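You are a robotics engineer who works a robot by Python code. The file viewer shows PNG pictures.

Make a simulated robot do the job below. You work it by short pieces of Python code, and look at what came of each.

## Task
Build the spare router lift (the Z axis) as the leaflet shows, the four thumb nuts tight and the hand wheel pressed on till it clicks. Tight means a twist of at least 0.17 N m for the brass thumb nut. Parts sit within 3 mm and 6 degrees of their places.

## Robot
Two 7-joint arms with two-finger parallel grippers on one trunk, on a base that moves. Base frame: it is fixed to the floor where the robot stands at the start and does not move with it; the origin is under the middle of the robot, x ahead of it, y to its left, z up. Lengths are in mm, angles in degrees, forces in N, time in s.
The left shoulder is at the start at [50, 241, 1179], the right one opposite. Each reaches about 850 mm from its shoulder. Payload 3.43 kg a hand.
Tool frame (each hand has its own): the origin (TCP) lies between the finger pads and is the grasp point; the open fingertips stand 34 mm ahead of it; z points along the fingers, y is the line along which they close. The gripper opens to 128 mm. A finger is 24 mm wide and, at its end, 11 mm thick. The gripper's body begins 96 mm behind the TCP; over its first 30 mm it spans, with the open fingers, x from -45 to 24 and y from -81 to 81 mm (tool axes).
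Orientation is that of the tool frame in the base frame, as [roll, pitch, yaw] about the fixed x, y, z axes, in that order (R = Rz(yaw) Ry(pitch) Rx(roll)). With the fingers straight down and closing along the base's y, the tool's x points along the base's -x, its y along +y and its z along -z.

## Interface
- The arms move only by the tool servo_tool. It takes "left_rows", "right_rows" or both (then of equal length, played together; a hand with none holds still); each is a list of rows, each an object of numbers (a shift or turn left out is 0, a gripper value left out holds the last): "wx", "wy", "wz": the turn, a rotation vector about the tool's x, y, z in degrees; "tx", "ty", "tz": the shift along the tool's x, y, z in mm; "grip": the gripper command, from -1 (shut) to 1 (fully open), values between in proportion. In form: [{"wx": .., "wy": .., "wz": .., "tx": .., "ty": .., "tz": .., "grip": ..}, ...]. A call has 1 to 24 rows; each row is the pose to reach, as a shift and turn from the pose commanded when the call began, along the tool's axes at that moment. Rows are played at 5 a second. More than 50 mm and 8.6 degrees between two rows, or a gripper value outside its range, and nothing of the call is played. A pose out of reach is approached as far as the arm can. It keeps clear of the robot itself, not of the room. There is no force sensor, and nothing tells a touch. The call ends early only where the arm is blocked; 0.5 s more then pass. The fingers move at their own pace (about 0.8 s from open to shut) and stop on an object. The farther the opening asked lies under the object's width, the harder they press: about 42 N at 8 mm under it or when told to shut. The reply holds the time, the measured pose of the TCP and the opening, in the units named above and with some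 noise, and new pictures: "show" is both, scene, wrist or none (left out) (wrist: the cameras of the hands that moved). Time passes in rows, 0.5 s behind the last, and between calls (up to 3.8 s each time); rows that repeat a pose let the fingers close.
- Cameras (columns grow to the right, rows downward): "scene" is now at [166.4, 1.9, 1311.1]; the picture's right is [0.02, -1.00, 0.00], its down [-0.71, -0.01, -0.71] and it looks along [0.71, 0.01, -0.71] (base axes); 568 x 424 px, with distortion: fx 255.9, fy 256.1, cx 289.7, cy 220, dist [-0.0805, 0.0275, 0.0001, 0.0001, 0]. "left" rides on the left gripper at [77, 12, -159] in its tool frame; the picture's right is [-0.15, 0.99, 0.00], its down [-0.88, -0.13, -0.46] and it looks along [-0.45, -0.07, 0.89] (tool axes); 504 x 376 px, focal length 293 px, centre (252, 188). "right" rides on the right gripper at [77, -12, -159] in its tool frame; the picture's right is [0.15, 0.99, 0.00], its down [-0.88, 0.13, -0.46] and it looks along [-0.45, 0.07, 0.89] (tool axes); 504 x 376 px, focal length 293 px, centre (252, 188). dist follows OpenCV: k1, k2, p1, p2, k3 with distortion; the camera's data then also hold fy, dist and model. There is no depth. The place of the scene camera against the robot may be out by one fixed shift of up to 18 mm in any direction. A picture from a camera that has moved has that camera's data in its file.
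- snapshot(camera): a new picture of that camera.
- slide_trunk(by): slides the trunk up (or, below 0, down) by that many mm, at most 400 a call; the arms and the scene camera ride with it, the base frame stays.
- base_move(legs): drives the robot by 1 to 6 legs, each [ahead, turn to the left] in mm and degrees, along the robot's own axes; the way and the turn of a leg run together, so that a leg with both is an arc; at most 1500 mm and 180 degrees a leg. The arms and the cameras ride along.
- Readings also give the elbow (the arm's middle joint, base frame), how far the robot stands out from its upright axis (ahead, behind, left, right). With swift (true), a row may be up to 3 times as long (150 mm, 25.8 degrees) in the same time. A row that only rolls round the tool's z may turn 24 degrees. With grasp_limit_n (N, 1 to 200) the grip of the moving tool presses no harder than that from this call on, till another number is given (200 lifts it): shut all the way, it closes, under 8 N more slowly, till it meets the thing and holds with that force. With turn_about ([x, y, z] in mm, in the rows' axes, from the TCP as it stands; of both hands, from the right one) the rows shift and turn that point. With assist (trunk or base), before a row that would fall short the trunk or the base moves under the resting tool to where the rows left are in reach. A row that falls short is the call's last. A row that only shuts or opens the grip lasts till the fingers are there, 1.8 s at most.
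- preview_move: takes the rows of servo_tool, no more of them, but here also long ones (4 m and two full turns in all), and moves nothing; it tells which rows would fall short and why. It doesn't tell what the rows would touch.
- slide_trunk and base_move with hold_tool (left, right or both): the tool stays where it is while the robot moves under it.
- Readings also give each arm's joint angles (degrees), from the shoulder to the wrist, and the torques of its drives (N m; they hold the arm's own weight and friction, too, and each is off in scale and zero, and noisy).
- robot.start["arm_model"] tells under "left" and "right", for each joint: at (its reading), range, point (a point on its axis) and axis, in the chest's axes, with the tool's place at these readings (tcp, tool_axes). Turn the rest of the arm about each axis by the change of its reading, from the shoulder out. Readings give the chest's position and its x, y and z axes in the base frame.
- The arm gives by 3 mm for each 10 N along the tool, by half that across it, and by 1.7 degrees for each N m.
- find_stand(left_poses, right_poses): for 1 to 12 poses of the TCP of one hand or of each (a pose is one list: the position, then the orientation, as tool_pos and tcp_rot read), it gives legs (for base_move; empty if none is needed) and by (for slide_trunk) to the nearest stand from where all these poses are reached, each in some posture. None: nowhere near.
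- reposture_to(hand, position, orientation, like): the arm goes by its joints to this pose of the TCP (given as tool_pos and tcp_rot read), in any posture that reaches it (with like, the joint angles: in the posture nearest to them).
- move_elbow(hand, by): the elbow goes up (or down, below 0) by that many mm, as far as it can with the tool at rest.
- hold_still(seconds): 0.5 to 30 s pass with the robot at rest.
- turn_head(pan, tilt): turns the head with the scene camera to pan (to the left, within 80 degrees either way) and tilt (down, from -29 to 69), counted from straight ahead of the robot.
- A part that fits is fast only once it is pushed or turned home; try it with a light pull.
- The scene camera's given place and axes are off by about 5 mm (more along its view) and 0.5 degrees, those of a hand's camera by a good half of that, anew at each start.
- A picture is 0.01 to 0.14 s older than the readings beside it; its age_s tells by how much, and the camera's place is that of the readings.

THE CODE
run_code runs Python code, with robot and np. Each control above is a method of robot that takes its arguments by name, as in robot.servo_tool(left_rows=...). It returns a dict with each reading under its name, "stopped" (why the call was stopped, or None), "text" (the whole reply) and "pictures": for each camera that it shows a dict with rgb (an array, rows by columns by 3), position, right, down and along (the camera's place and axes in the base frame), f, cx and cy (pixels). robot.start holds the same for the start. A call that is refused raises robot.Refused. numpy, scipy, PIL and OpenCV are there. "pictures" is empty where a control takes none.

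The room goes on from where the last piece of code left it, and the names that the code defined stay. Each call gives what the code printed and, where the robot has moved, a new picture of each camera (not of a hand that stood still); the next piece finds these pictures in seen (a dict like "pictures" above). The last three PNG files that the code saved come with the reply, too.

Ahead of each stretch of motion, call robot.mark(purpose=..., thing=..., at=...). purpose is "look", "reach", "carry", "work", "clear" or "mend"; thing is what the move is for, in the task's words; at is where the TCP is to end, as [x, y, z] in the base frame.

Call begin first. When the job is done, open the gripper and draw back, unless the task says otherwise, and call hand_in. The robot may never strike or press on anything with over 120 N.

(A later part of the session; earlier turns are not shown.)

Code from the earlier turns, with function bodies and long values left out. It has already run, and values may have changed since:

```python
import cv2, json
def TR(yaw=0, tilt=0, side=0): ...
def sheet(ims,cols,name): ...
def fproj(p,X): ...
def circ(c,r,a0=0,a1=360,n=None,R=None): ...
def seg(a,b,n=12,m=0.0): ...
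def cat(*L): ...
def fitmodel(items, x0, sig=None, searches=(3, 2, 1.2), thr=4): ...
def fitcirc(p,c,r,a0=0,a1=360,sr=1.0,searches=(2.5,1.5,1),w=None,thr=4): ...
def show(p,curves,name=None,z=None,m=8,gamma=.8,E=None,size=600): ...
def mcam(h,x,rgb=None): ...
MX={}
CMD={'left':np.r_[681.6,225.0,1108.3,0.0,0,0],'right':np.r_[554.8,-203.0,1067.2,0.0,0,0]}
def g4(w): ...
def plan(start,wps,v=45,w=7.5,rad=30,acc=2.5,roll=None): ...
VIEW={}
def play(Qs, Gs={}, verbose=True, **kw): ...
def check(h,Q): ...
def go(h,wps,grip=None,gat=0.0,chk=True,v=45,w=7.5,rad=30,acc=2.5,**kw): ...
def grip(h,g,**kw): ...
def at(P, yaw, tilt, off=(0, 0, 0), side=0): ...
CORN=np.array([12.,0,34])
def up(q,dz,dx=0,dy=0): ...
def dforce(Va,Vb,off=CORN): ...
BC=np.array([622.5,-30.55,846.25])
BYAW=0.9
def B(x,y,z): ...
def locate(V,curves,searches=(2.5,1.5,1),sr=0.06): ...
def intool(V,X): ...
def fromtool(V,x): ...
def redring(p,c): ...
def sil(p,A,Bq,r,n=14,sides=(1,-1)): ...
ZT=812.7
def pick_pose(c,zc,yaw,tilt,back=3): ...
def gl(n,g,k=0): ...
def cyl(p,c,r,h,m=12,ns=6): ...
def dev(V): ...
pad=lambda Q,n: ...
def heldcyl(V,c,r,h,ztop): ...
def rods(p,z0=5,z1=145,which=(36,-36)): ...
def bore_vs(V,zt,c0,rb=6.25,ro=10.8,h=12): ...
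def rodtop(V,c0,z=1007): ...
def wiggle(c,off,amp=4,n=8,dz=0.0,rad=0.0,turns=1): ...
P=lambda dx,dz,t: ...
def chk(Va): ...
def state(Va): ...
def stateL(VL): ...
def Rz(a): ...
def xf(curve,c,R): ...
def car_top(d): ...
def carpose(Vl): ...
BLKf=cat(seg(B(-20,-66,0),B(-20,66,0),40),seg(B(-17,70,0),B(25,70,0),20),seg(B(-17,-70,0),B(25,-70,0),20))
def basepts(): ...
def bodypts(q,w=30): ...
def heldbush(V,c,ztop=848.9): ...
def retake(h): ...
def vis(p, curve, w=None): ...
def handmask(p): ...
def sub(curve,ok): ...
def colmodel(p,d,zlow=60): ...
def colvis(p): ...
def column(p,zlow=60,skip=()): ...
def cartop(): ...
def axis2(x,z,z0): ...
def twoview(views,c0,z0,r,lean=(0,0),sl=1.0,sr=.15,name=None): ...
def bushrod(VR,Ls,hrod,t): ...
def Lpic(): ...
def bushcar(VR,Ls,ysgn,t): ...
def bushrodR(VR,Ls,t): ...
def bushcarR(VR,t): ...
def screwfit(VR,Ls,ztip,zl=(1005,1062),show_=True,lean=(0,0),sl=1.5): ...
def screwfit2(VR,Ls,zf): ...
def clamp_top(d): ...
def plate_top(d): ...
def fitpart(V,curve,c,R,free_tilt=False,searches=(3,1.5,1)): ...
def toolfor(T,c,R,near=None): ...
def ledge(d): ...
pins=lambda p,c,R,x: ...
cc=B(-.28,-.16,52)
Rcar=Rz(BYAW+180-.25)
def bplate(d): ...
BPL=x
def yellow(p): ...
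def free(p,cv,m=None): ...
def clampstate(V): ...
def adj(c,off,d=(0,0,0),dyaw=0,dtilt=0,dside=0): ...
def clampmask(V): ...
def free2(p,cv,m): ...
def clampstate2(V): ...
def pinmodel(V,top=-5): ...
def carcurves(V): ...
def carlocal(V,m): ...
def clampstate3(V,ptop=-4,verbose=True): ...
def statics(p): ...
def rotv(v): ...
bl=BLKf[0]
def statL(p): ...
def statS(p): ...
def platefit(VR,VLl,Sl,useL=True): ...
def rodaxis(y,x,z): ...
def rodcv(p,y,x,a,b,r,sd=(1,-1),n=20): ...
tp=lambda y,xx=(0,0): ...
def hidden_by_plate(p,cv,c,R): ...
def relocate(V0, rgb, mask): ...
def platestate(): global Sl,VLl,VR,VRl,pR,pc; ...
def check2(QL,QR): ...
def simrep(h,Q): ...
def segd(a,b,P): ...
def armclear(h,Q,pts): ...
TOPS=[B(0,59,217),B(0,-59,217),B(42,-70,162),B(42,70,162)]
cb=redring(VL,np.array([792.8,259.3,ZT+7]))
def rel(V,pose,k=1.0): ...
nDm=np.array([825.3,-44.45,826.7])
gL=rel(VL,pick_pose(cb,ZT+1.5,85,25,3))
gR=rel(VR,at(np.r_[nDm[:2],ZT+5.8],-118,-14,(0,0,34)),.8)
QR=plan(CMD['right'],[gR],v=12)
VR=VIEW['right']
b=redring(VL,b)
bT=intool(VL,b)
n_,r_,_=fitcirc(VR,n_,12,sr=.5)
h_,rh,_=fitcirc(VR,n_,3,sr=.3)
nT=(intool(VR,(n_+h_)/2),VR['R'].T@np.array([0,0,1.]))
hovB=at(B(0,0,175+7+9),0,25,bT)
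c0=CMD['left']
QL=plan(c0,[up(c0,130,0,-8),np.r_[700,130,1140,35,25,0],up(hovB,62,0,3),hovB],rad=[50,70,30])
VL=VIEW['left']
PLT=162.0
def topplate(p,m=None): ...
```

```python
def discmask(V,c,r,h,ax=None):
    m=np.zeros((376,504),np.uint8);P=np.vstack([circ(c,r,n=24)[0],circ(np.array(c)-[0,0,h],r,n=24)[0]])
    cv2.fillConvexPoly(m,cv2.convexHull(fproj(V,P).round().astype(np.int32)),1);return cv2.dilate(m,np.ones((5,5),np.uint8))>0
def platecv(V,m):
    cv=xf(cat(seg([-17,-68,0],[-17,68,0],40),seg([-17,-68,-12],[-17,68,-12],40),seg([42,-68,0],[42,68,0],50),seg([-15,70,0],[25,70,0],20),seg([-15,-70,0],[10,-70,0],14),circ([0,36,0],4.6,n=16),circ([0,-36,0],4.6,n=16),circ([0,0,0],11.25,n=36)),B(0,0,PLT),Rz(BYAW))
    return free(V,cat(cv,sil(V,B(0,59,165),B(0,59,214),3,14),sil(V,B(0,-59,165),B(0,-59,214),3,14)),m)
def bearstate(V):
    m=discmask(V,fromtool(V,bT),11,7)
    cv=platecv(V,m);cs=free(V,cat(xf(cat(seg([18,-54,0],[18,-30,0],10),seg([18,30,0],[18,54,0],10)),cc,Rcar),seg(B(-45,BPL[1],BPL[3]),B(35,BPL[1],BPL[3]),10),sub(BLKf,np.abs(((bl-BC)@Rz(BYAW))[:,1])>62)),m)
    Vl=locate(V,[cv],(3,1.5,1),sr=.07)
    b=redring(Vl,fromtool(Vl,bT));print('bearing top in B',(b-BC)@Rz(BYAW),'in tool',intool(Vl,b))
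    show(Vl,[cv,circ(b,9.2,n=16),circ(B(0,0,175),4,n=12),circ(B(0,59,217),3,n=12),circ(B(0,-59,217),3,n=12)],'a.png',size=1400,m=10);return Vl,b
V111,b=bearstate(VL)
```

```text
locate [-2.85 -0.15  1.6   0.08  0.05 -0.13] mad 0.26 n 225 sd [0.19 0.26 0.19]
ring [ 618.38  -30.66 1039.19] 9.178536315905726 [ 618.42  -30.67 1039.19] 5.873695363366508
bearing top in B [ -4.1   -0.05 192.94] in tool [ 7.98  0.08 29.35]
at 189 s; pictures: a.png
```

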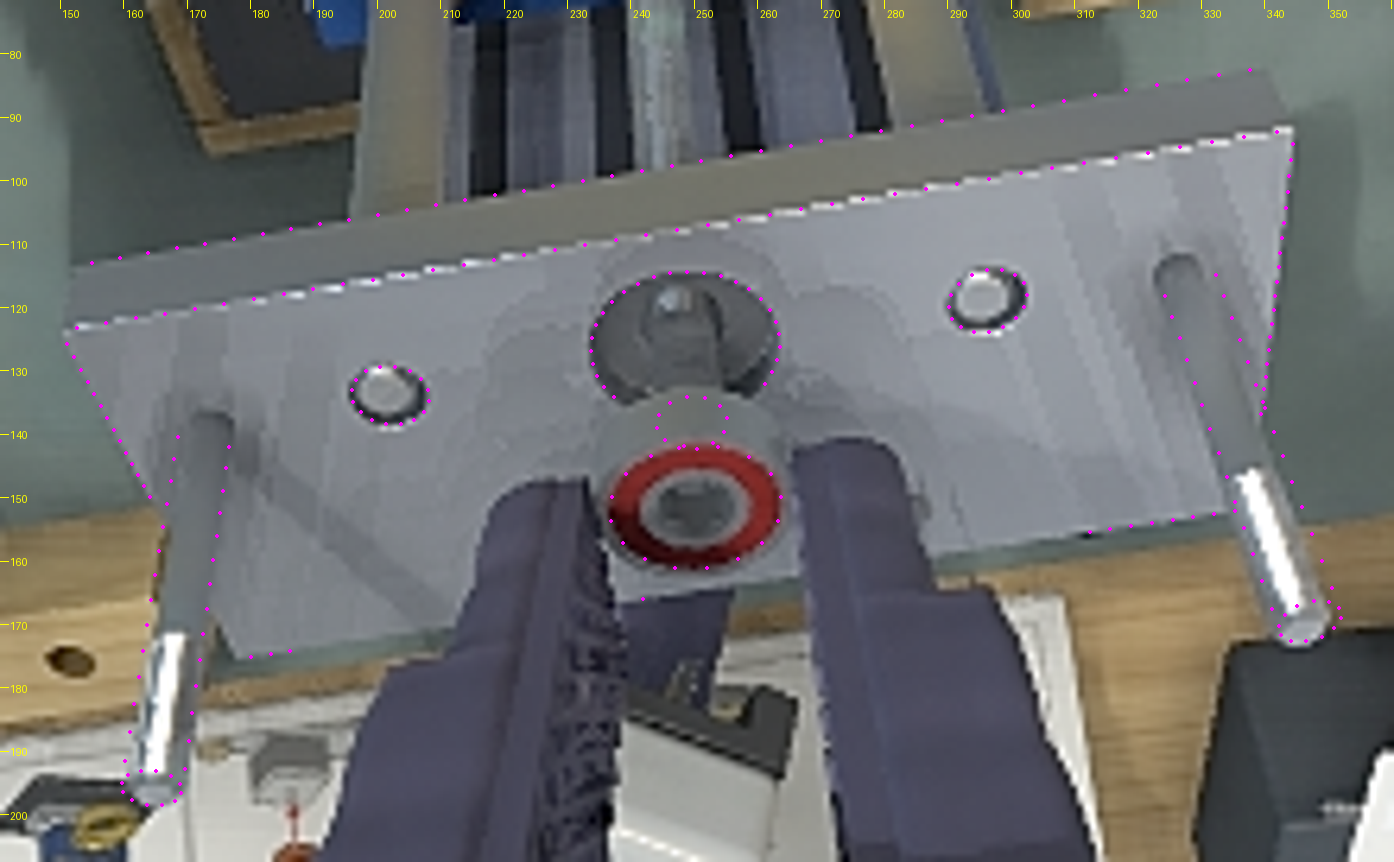

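```python
def platecv(V,m,studs=True):
    cv=xf(cat(seg([-17,-68,0],[-17,68,0],40),seg([-17,-68,-12],[-17,68,-12],40),seg([42,-68,0],[42,68,0],50),seg([-15,70,0],[25,70,0],20),seg([-15,-70,0],[10,-70,0],14),circ([0,36,0],4.6,n=16),circ([0,-36,0],4.6,n=16),circ([0,0,0],11.25,n=36)),B(0,0,PLT),Rz(BYAW))
    if studs: cv=cat(cv,sil(V,B(0,58,165),B(0,58,214),3,14),sil(V,B(0,-58,165),B(0,-58,214),3,14))
    return free(V,cv,m)
m=discmask(VL,fromtool(VL,bT),11,7)
Va=locate(VL,[platecv(VL,m,False)],(3,1.5,1),sr=.07)
Vb=locate(VL,[platecv(VL,m,True)],(3,1.5,1),sr=.07)
far=free(VL,cat(seg(B(-15,BPL[1],BPL[3]),B(35,BPL[1],BPL[3]),14),seg(B(-10,BPL[2],BPL[3]),B(35,BPL[2],BPL[3]),14),sub(BLKf,np.abs(((bl-BC)@Rz(BYAW))[:,1])>62),xf(cat(seg([18,-54,0],[18,-30,0],10),seg([18,30,0],[18,54,0],10),seg([-16,-55.9,0],[16,-55.9,0],10),seg([-16,55.9,0],[16,55.9,0],10)),cc,Rcar)),m)
Vc=locate(VL,[platecv(VL,m,True),far],(3,1.5,1),sr=.07)
for V_ in (Va,Vb,Vc): print((fromtool(V_,bT)-BC)@Rz(BYAW))
for s in(1,-1):
    x,i=fitmodel([(Va,lambda x:sil(Va,B(0,x[0],165),B(0,x[0],214),x[1],14))],[58*s,3],[2,.3],(2,1,1));print(x,i['mad'])
show(Vc,[platecv(Vc,m),far],'a.png',size=1400,m=10)
```

```text
locate [-2.45  0.07  1.42  0.02  0.1  -0.11] mad 0.17 n 183 sd [0.19 0.26 0.19]
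locate [-2.39 -0.01  1.39  0.04  0.1  -0.1 ] mad 0.2 n 233 sd [0.17 0.22 0.19]
locate [-2.14 -0.23  1.46  0.06  0.17 -0.05] mad 0.21 n 332 sd [0.12 0.13 0.11]
[ -3.77   0.05 192.66]
[ -3.72   0.03 192.62]
[ -3.63   0.02 192.52]
[58.09  2.86] 0.12
[-58.17   3.09] 0.35
at 189 s; pictures: a.png
```

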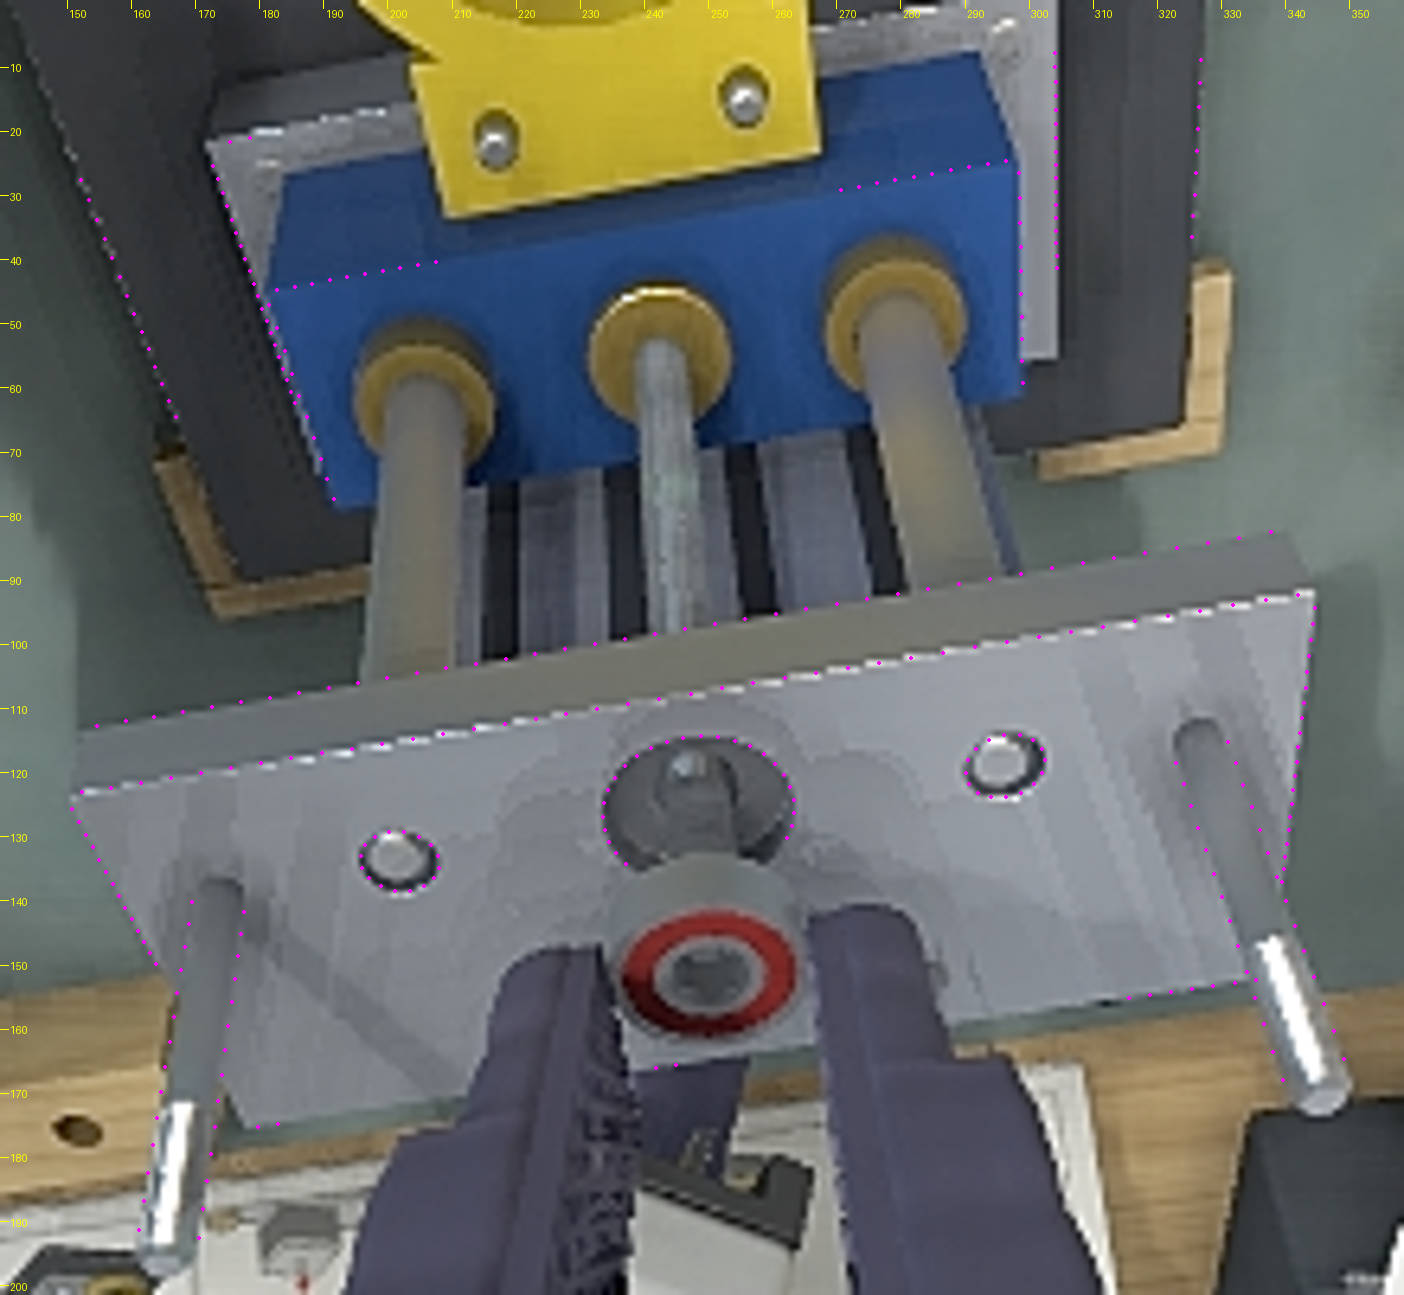

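```python
tcL=mcam('left',MX['left']);rayT=bT-tcL['position'];rayT/=np.linalg.norm(rayT);bT2=bT+1.3*rayT
def bearstate(V,full=True):
    m=discmask(V,fromtool(V,bT),11,7)
    cv=platecv(V,m)
    far=free(V,cat(seg(B(-15,BPL[1],BPL[3]),B(35,BPL[1],BPL[3]),14),seg(B(-10,BPL[2],BPL[3]),B(35,BPL[2],BPL[3]),14),sub(BLKf,np.abs(((bl-BC)@Rz(BYAW))[:,1])>62),xf(cat(seg([18,-54,0],[18,-30,0],10),seg([18,30,0],[18,54,0],10),seg([-16,-55.9,0],[16,-55.9,0],10),seg([-16,55.9,0],[16,55.9,0],10)),cc,Rcar)),m)
    Vl=locate(V,[cv,far],(3,1.5,1),sr=.07)
    b=redring(Vl,fromtool(Vl,bT2));print('bearing top in B',(b-BC)@Rz(BYAW),'in tool',intool(Vl,b))
    show(Vl,[cv,circ(b,9.2,n=16)],'a.png',size=1200,m=10);return Vl,b
V111,b=bearstate(VL)
d=B(0,0,184)-b
go('left',up(CMD['left'],d[2],d[0]*.9,d[1]*.9),v=6)
V112,b=bearstate(VIEW['left'])
```

```text
locate [-2.14 -0.23  1.46  0.06  0.17 -0.05] mad 0.21 n 332 sd [0.12 0.13 0.11]
ring [ 619.73  -30.65 1037.84] 9.229161314715505 [ 619.77  -30.67 1037.84] 5.905977048468805
bearing top in B [ -2.75  -0.07 191.59] in tool [ 7.54  0.01 30.57]
left #112 t 190.0 cmd [ 619.77  -30.54 1059.63    0.     25.      0.  ] dev [-1.17  0.74 -0.23] [-0.36  0.77  0.89] [ 0.02 -0.07 -0.04] w 20.8 
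   q [109.3   9.3 -91.9 101.2 -95.9  88.3 -87.8] tau [11.62  1.29  9.15 -1.78 -0.45  0.04 -0.1 ] elb [507.4, 272.3, 1282.0] chest [163.8, -0.5, 1179.5]
locate [-2.4  -0.67  1.59  0.14  0.11  0.01] mad 0.2 n 338 sd [0.12 0.12 0.11]
ring [ 622.36  -30.05 1030.35] 9.231299638472393 [ 622.4   -30.08 1030.35] 5.90780362123228
bearing top in B [ -0.11   0.49 184.1 ] in tool [ 7.54  0.02 30.57]
at 190 s; pictures: scene, left, a.png
```

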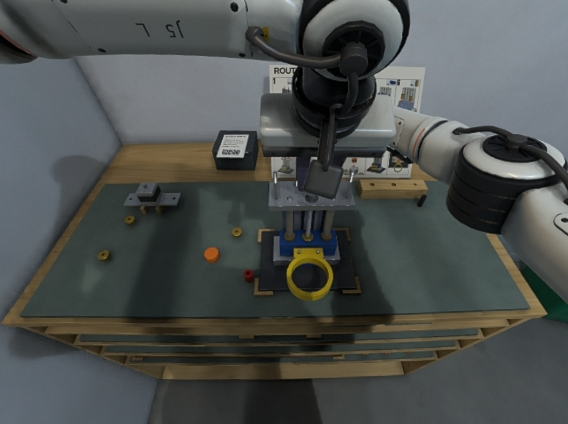

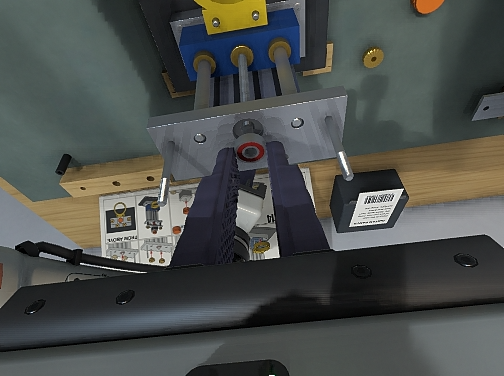

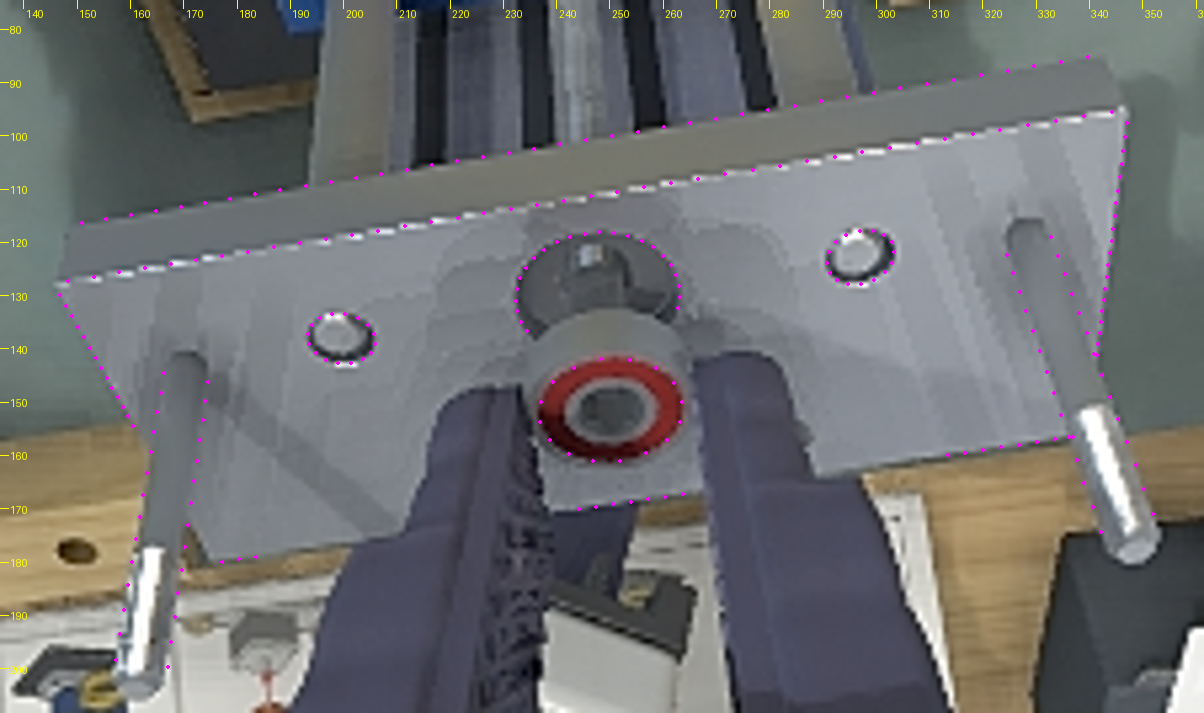

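```python
Vfree=VIEW['left']
c=CMD['left'];go('left',[up(c,-1.5,.1,-.45),up(c,-6.5,.1,-.45)],v=2.5,rad=1)
V113,b=bearstate(VIEW['left']);print(dforce(Vfree,VIEW['left'],bT))
```

```text
left #113 t 191.3 cmd [ 619.87  -30.99 1053.13    0.     25.      0.  ] dev [-1.47  0.79  2.77] [-0.64  0.63  0.69] [-0.06 -0.09  0.01] w 20.8 
   q [108.8   9.3 -92.5 101.6 -96.6  87.9 -87.4] tau [11.43  1.59  9.16 -1.72 -0.53  0.03 -0.03] elb [507.2, 269.7, 1279.3] chest [163.8, -0.4, 1179.5]
locate [-1.78  0.06  0.64  0.07  0.09  0.03] mad 0.21 n 337 sd [0.11 0.12 0.1 ]
ring [ 622.83  -29.94 1024.35] 9.236706097366142 [ 622.86  -29.95 1024.35] 5.910869033412786
bearing top in B [  0.36   0.6  178.1 ] in tool [ 7.54  0.02 30.57]
(array([-0.37,  0.06,  0.18]), array([-0.29]))
at 191 s; pictures: scene, left, a.png
```

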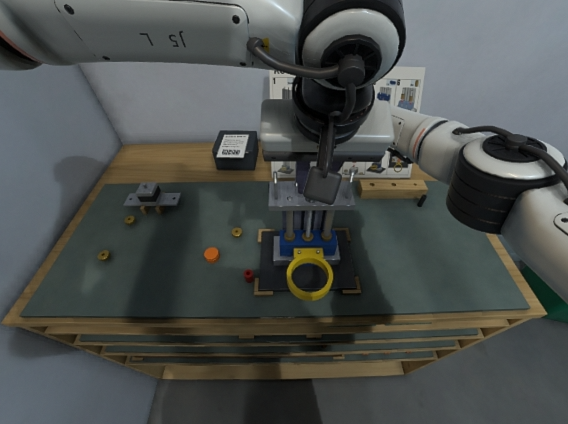

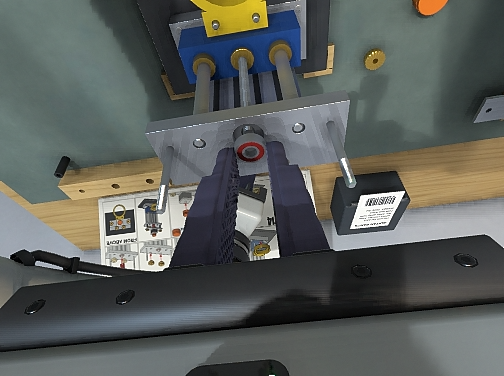

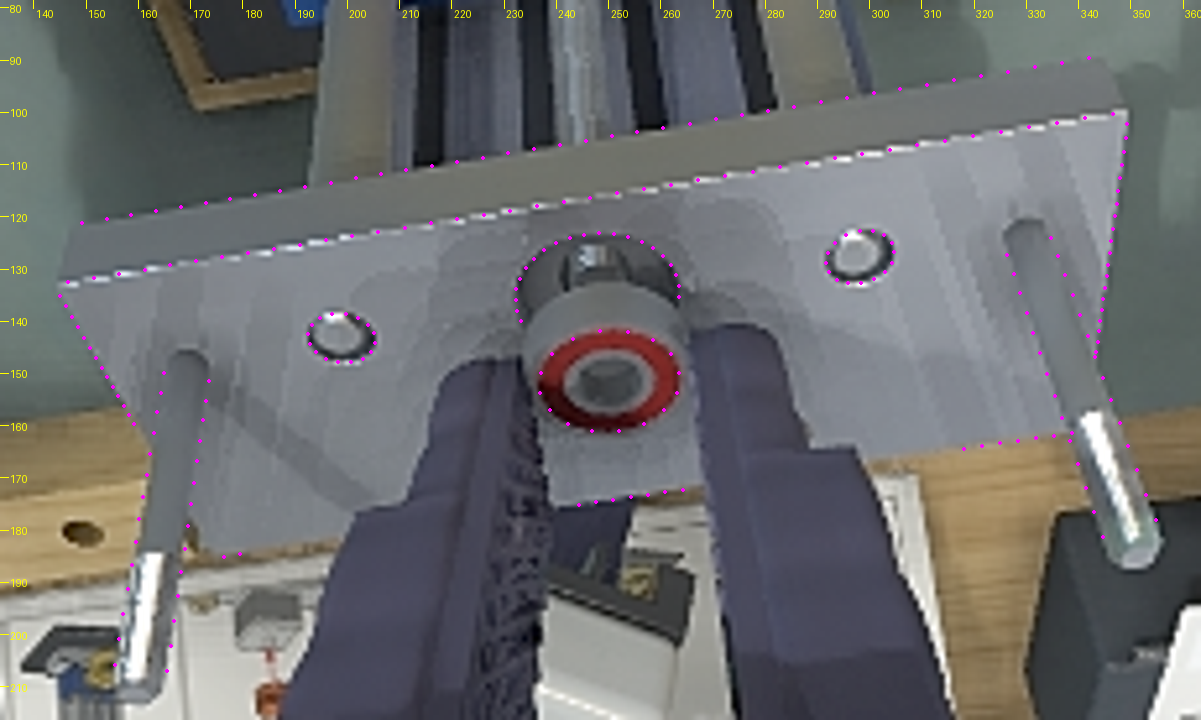

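```python
c=CMD['left'];go('left',[up(c,-3,-.25,-.5),up(c,-10.4,-.25,-.5)],v=3.5,rad=1)
V114,b=bearstate(VIEW['left']);print(dforce(Vfree,VIEW['left'],bT))
```

```text
left #114 t 192.7 cmd [ 619.62  -31.49 1042.73    0.     25.      0.  ] dev [-0.72  0.09  2.37] [-1.78  0.36  3.1 ] [0.02 0.12 0.06] w 20.8 
   q [108.    8.9 -93.2 101.8 -97.7  87.2 -86.6] tau [10.3   0.92  7.56 -1.43 -0.06 -0.19  0.  ] elb [508.4, 268.9, 1274.5] chest [163.5, -0.3, 1179.5]
locate [-1.38  0.74  1.26 -0.16  0.09 -0.08] mad 0.22 n 316 sd [0.11 0.13 0.1 ]
ring [ 622.87  -31.01 1015.64] 9.268019065044934 [ 623.    -31.02 1015.64] 6.021675081797923
bearing top in B [  0.43  -0.48 169.39] in tool [ 7.5   0.05 30.59]
(array([-0.48,  0.72,  4.78]), array([4.03]))
at 193 s; pictures: scene, left, a.png
```

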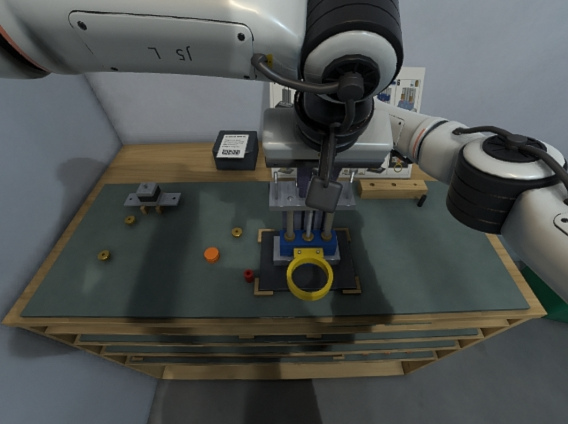

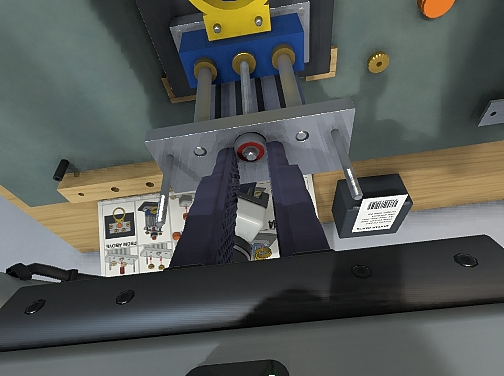

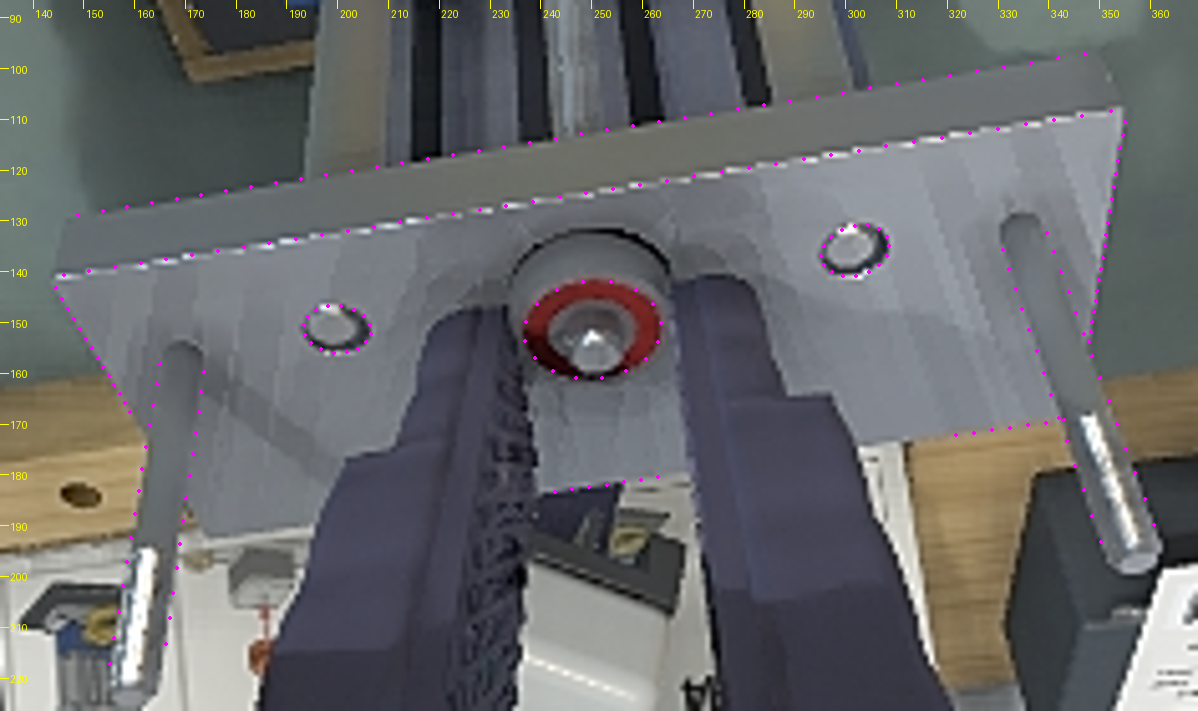

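```python
c=CMD['left'];go('left',[up(c,0,-.7,.9)],v=.6)
V115,b=bearstate(VIEW['left']);print(dforce(Vfree,VIEW['left'],bT))
```

```text
left #115 t 194.0 cmd [ 618.92  -30.59 1042.73    0.     25.      0.  ] dev [-2.12  0.19  2.57] [-2.88  1.19  3.46] [ 0.04  0.15 -0.18] w 20.8 
   q [108.1   9.3 -93.2 102.5 -97.8  87.2 -86.3] tau [ 9.94  1.64  7.26 -1.02  0.07  0.07 -0.07] elb [508.4, 268.9, 1277.2] chest [163.6, -0.5, 1179.5]
locate [ 0.99 -1.73  1.77  0.21  0.35  0.06] mad 0.29 n 319 sd [0.12 0.13 0.12]
ring [ 622.68  -31.04 1015.74] 9.262293077828982 [ 622.85  -31.04 1015.74] 5.9909079801690375
bearing top in B [  0.25  -0.49 169.49] in tool [ 7.51  0.02 30.59]
(array([-0.09, -0.34,  5.07]), array([5.02]))
at 194 s; pictures: scene, a.png
```

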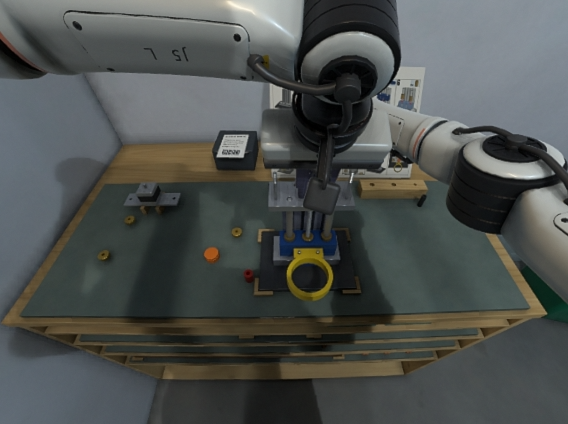

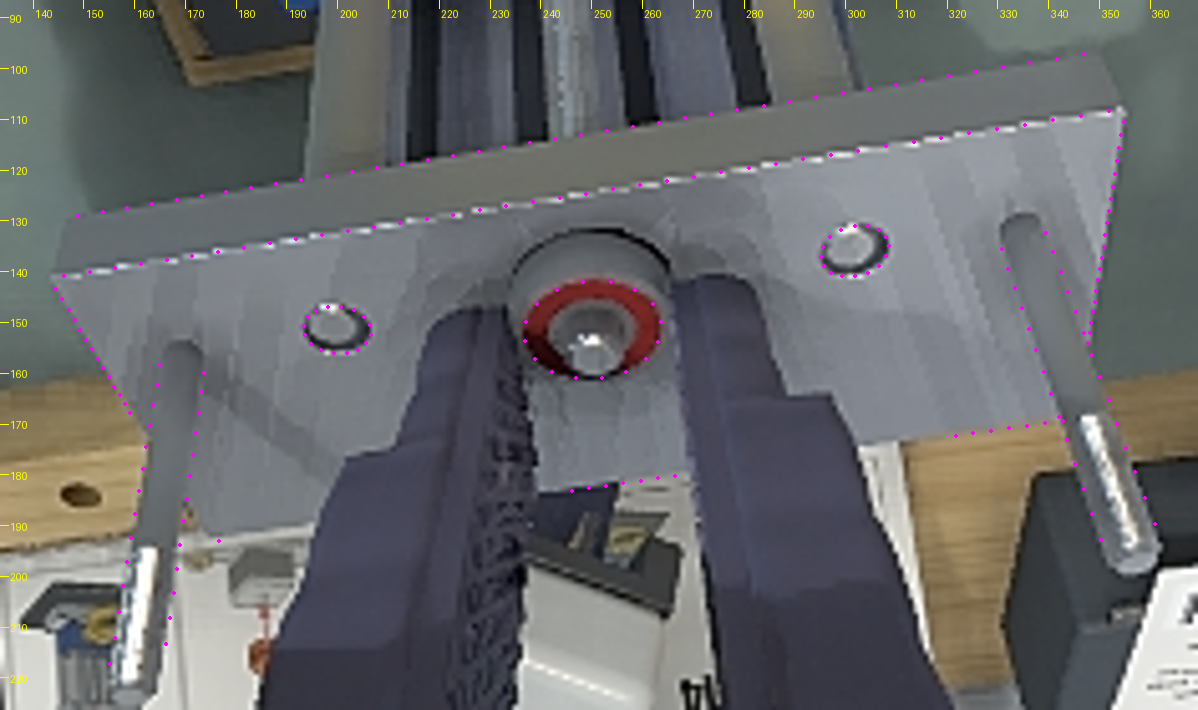

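```python
robot.mark(purpose='clear',thing='second bearing',at=list(up(CMD['left'],2)[:3]))
play({'left':np.array([up(CMD['left'],1),up(CMD['left'],2)])},{'left':[g4(30),None]},grasp_limit_n=200)
V=VIEW['left'];m=discmask(V,B(0,0,169),11,7)
Vl=locate(V,[platecv(V,m)],(3,1.5,1),sr=.07)
show(Vl,[circ(B(0,0,164),9.2,n=20),circ(B(0,0,162),11.25,n=20),circ(B(0,0,175),3.2,n=12)],'a.png',size=900,m=14)
```

```text
left #116 t 195.1 cmd [ 618.92  -30.59 1044.73    0.     25.      0.  ] dev [-2.12 -0.21 -0.13] [-2.24 -0.12  0.  ] [ 0.08  0.13 -0.21] w 29.7 
   q [108.    9.3 -93.3 102.6 -97.8  87.2 -86.1] tau [12.15  1.61  9.6  -1.96 -0.41  0.12 -0.09] elb [508.4, 268.9, 1277.2] chest [163.8, -0.5, 1179.4]
locate [-1.43  0.39  1.06  0.03  0.13 -0.03] mad 0.24 n 196 sd [0.15 0.21 0.18]
at 195 s; pictures: scene, left, a.png
```

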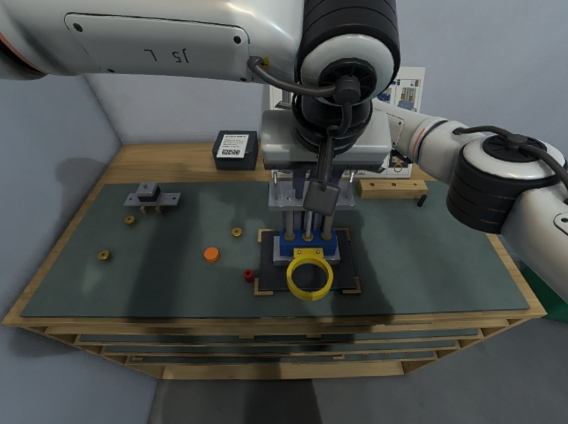

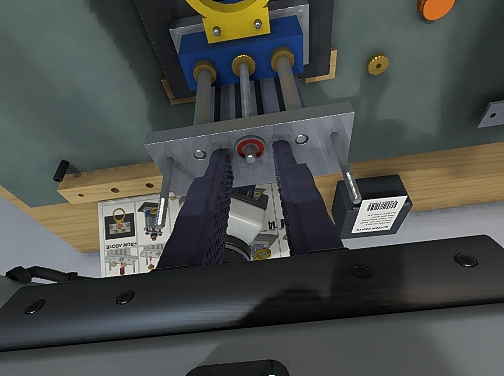

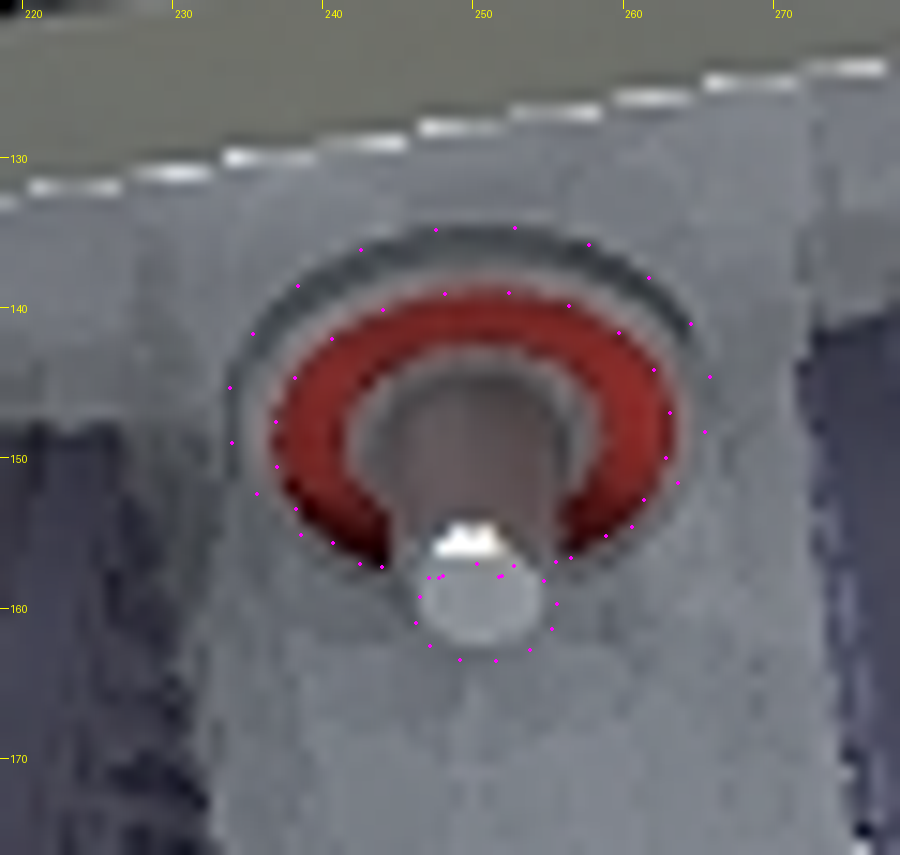

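```python
nA=np.array([692.3,129.9,826.7])
hL=np.r_[nA[:2],826.7+18+34,120,0,0];c0=CMD['left']
QL=plan(c0,[up(c0,80,-5,0),np.r_[690,135,1115,70,8,0],np.r_[nA[:2],990,120,0,0],hL],rad=[30,60,40],w=8)
print(len(QL),check('left',QL));simrep('left',QL)
def handpts(h,c,w=40):
    R=TR(*c[3:]);cy=12 if h=='left' else -12
    P=[[x,s*(w/2+y),z] for s in(1,-1) for x in(-12,12) for y,z in((0,34),(11,34),(22,10),(24,-40))]
    P+=[[x,y,z] for x in(-45,24) for y in(-81,-40,0,40,81) for z in(-96,-126,-160)]
    P+=[[77+a,cy+b,-159+d] for a in(-22,25) for b in(-24,24) for d in(-30,12)]
    return np.array(P,float)@R.T+c[:3]
def obst(P,extra=()):
    # distance of points to the assembly (boxes in B)
    Q=(P-BC)@Rz(BYAW);boxes=[((-17,-70,150),(42,70,162)),((-3,55,162),(3,61,217)),((-3,-61,162),(3,-55,217)),((-18,-56,0),(42,56,150)),((-118,-42,20),(-18,42,48))]+list(extra)
    return min(np.linalg.norm(np.maximum(0,np.maximum(np.array(a)-Q,Q-np.array(b))),axis=1).min() for a,b in boxes)
print([round(obst(handpts('left',q))) for q in np.vstack([QL,[up(hL,-30)]])])
```

```text
22 True
left q end [  90.   25. -102.   79.  -87.   78.   -6.] qmin [  90.    9. -102.   74.  -97.   78.  -90.] qmax [115.  26. -87. 101. -78. 105.  -6.] err 0.0 elbow end [ 503.  355. 1175.] max|y| 359.0
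[9, 16, 27, 24, 23, 28, 40, 50, 66, 84, 96, 103, 102, 93, 83, 76, 67, 52, 39, 29, 29, 29, 29]
at 195 s; pictures: scene
```

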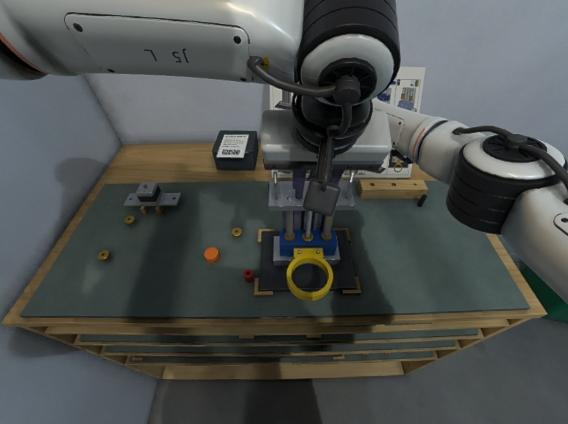

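```python
robot.mark(purpose='reach',thing='thumb nut',at=list(hL[:3]))
play({'left':QL},{'left':gl(len(QL),g4(36),8)})
VL=VIEW['left']
def nutfit(V,c):
    n_,r_,_=fitcirc(V,c,12.1,sr=.4);h_,rh,_=fitcirc(V,n_,3.1,sr=.3);print('nut',n_,r_,h_,rh);return n_,h_
n_,h_=nutfit(VL,nA);show(VL,[circ(n_,12.1,n=20),circ(h_,3.1,n=10)],'a.png',size=700,m=12)
```

```text
left #117 t 199.9 cmd [692.3 129.9 878.7 120.    0.    0. ] dev [-0.6 -0.6  0.5] [ 0.32 -0.21 -0.13] [-0.04  0.19  0.25] w 35.8 
   q [  92.6   24.7 -105.9   79.4  -84.6   76.2   -6.3] tau [14.25  0.39  9.06 -0.76 -0.06 -0.03 -0.05] elb [502.7, 351.5, 1185.9] chest [164.7, 0.0, 1178.1]
nut [694.14 129.56 826.7 ] 11.931211838285122 [693.83 129.9  826.7 ] 3.2541321989188994
at 200 s; pictures: scene, left, a.png
```

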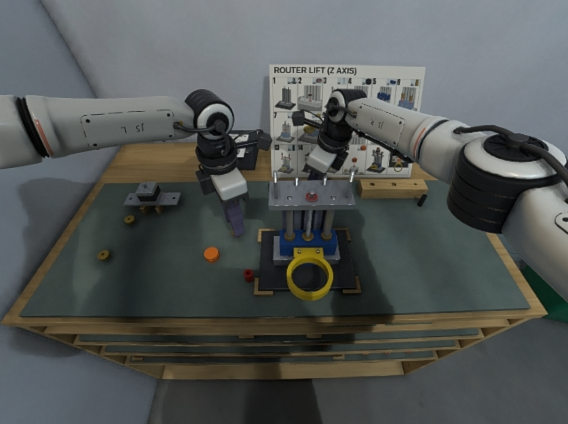

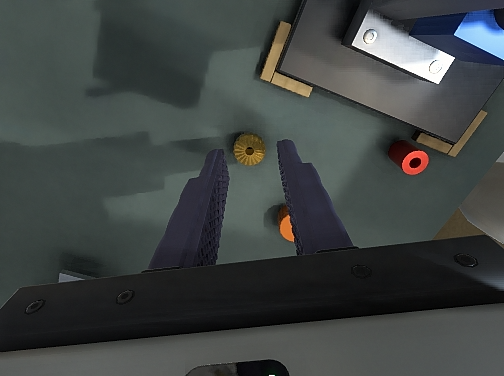

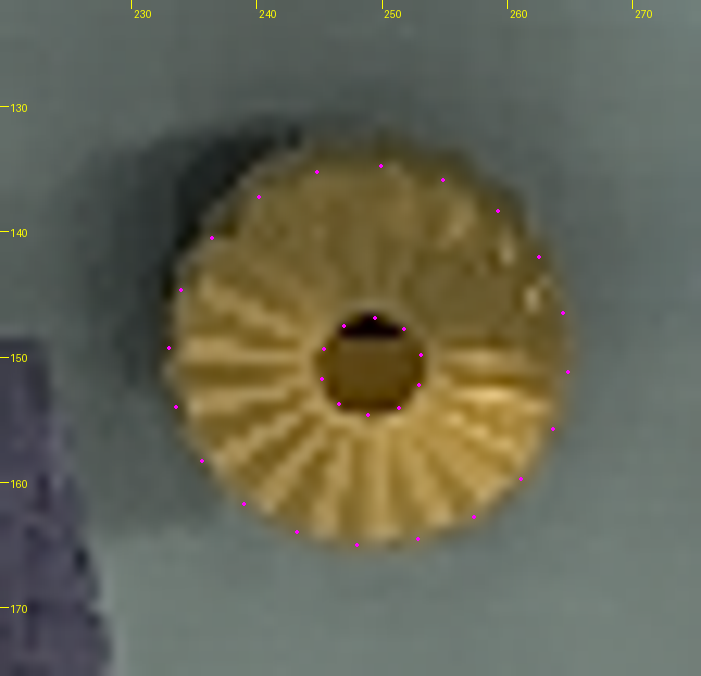

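```python
gL=rel(VL,np.r_[693.9,129.8,ZT+4+34,120,0,0])
QL=plan(CMD['left'],[gL],v=10)
SR=B(33,-24,0);SL=B(33,24,0)
hovN=at(SR+[0,0,175.5+14+7],-30,-14,nT[0]);c0=CMD['right']
QR=plan(c0,[up(c0,170,-8,0),at(SR+[45,-3,240],-60,-14,nT[0]),up(hovN,22),hovN],rad=[70,40,15],w=8)
print(len(QL),len(QR),check2(QL,QR));simrep('right',QR)
print([round(obst(handpts('right',q,24))) for q in QR],armclear('right',QR,TOPS))
robot.mark(purpose='carry',thing='thumb nut',at=list(hovN[:3]))
play({'left':QL,'right':QR})
VL=VIEW['left'];VR=VIEW['right']
n_,h_=nutfit(VL,n_);print(intool(VL,n_),intool(VL,h_))
show(VR,[platecv(VR,None)],'a.png',size=1200)
```

```text
every row is in reach
6 17 True
right q end [103.  15. -90.  65. -66. 101. -97.] qmin [  84.   -1. -102.   26.  -74.   68.  -97.] qmax [107.  15. -89.  65. -64. 103. -32.] err 0.0 elbow end [ 511. -303. 1246.] max|y| 303.0
[46, 48, 50, 65, 84, 89, 80, 74, 66, 63, 64, 54, 42, 31, 23, 11, 9] [ 93. 110. 137. 166. 196. 215. 226. 235. 244. 253. 260. 262. 259. 253. 247. 235. 228.]
left #118 t 203.8 cmd [694.04 130.21 850.52 120.     0.     0.  ] dev [-1.44 -0.81  1.38] [0.22 1.08 0.24] [-0.13  0.19  0.32] w 35.8 
   q [  89.5   23.8 -106.9   77.3  -86.4   73.4   -7. ] tau [14.99  1.05  9.1  -0.6  -0.04 -0.04 -0.05] elb [506.2, 346.9, 1172.1] chest [164.7, 0.3, 1181.0]
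right #119 t 203.8 cmd [ 663.66  -58.23 1066.4   -30.    -14.      0.  ] dev [ 0.14 -0.57 -1.2 ] [-0.95  0.84 -0.07] [ 0.03  0.05 -0.05] w 23.7 
   q [103.5  15.4 -91.   65.7 -65.2  99.7 -97.2] tau [14.71 -0.13  5.71 -0.63  0.16 -0.07 -0.04] elb [512.8, -303.8, 1249.3] chest [164.7, 0.3, 1181.0]
nut [693.11 130.08 826.7 ] 12.100016010293283 [692.9  130.48 826.7 ] 3.319090709593129
[ 0.15  0.28 24.63] [-0.3   0.25 24.63]
at 204 s; pictures: scene, right, left, a.png
```

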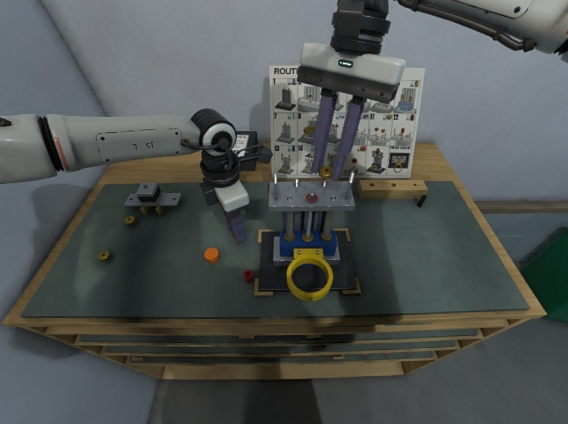

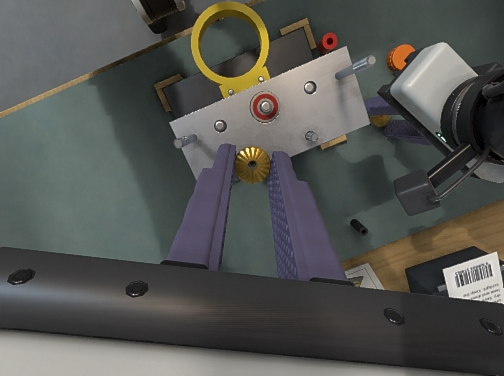

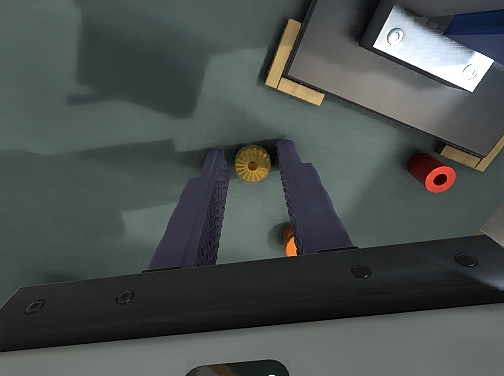

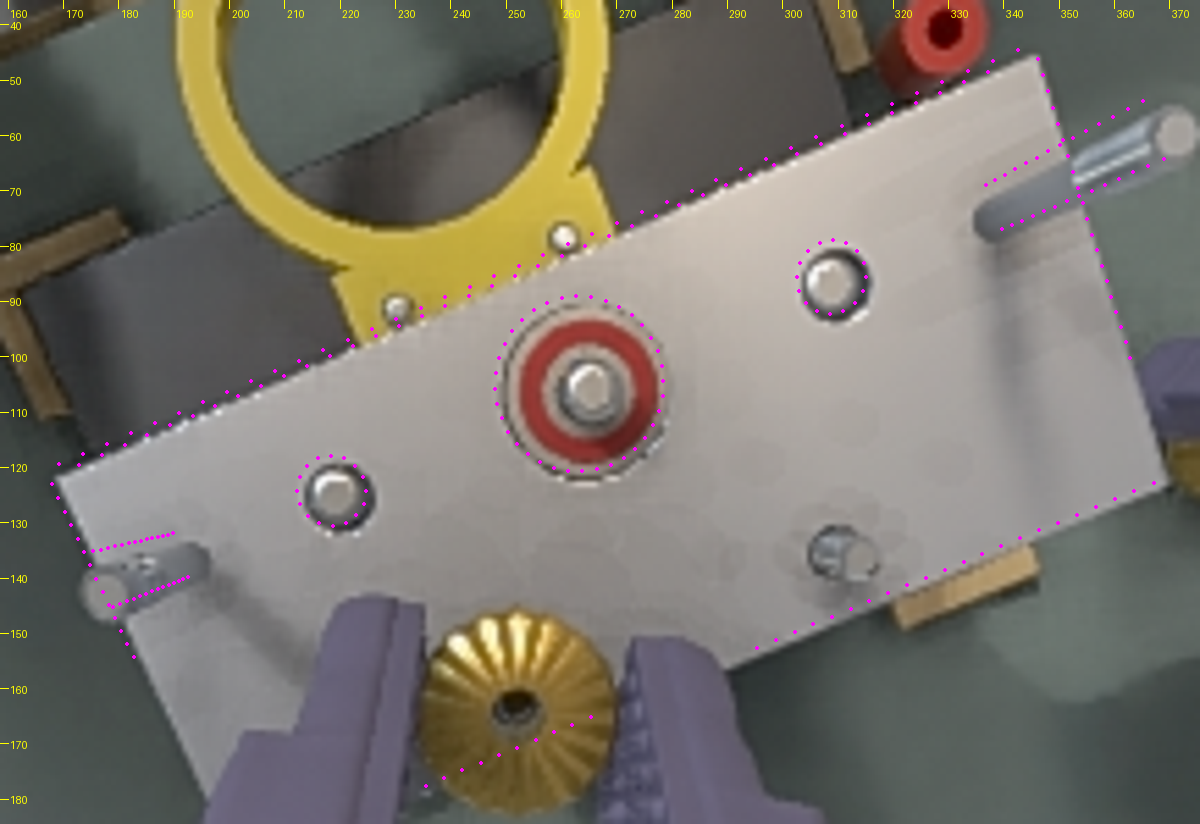

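```python
grip('left',-1,grasp_limit_n=22)
VL=VIEW['left'];n_,h_=nutfit(VL,n_);nTL=(intool(VL,(n_+h_)/2),VL['R'].T@np.array([0,0,1.]));print(nTL)
def platetop(V,m):
    cv=xf(cat(seg([-17,-68,0],[-17,68,0],50),seg([42,-68,0],[42,68,0],50),seg([-15,70,0],[40,70,0],20),seg([-15,-70,0],[40,-70,0],20),circ([0,36,0],4.7,n=16),circ([0,-36,0],4.7,n=16),circ([0,0,2],9.2,n=30)),B(0,0,PLT),Rz(BYAW))
    st=np.zeros((376,504),np.uint8)
    for s in(1,-1):
        P=np.vstack([circ(B(0,58*s,z),3.5,n=10)[0] for z in(162,217)]);cv2.fillConvexPoly(st,cv2.convexHull(np.clip(fproj(V,P),-2000,2000).round().astype(np.int32)),1)
    st=cv2.dilate(st,np.ones((5,5),np.uint8))>0
    return free(V,cv,st if m is None else (st|m))
def nutstate(V,T,S0,name='a.png',extra=None):
    c=fromtool(V,T[0]);m=discmask(V,c,12.5,8)
    if extra is not None: m|=extra
    cv=platetop(V,m);Vl=locate(V,[cv],(3,1.5,1),sr=.07)
    n_,h_=nutfit(Vl,fromtool(Vl,T[0]));c=(n_+h_)/2
    print('nut top - stud (B axes)',(c-S0)@Rz(BYAW),'in tool',intool(Vl,c))
    a=show(Vl,[cv],size=900,m=10);b=show(Vl,[circ(c,12.1,n=16),circ(S0+[0,0,175.5],3,n=10),circ(c-[0,0,14],3,n=6)],size=700,m=4,gamma=.6);sheet([a,b],2,name);return Vl,c
V119,c=nutstate(VR,nT,SR)
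for S0 in (SL,):
    x,i=fitmodel([(V119,lambda x:circ([S0[0],S0[1],S0[2]+x[0]],2.4,n=16))],[175.5],[3],(1.5,1,.8),thr=2);print(x,i['mad'])
show(V119,[circ(SL+[0,0,162],3.6,n=12),circ(SL+[0,0,175.5],3,n=12)],'b.png',size=600,m=6)
```

```text
left #120 t 204.7 cmd [694.04 130.21 850.52 120.     0.     0.  ] dev [-1.44 -0.61  1.38] [-0.2   0.14 -0.48] [ 0.04  0.08 -0.08] w 23.8 
   q [  89.5   24.  -107.    77.8  -86.7   73.1   -6.5] tau [14.31  0.26  9.04 -0.61  0.01  0.09 -0.09] elb [505.5, 351.3, 1173.4] chest [164.7, 0.1, 1181.0]
nut [693.37 129.43 826.7 ] 12.195770065917369 [693.21 129.9  826.7 ] 3.2884969650687963
(array([ 0.33,  0.13, 24.27]), array([-0., -0., -1.]))
locate [-1.35 -0.79  1.34  0.04 -0.   -0.03] mad 0.11 n 155 sd [0.27 0.27 0.15]
nut [ 654.31  -54.55 1043.45] 11.983202370542202 [ 653.35  -54.42 1043.45] 2.3895961120345803
nut top - stud (B axes) [ -2.05  -0.42 197.2 ] in tool [ 3.17 -0.32 25.16]
[177.8] 0.24
at 205 s; pictures: scene, left, a.png, b.png
```

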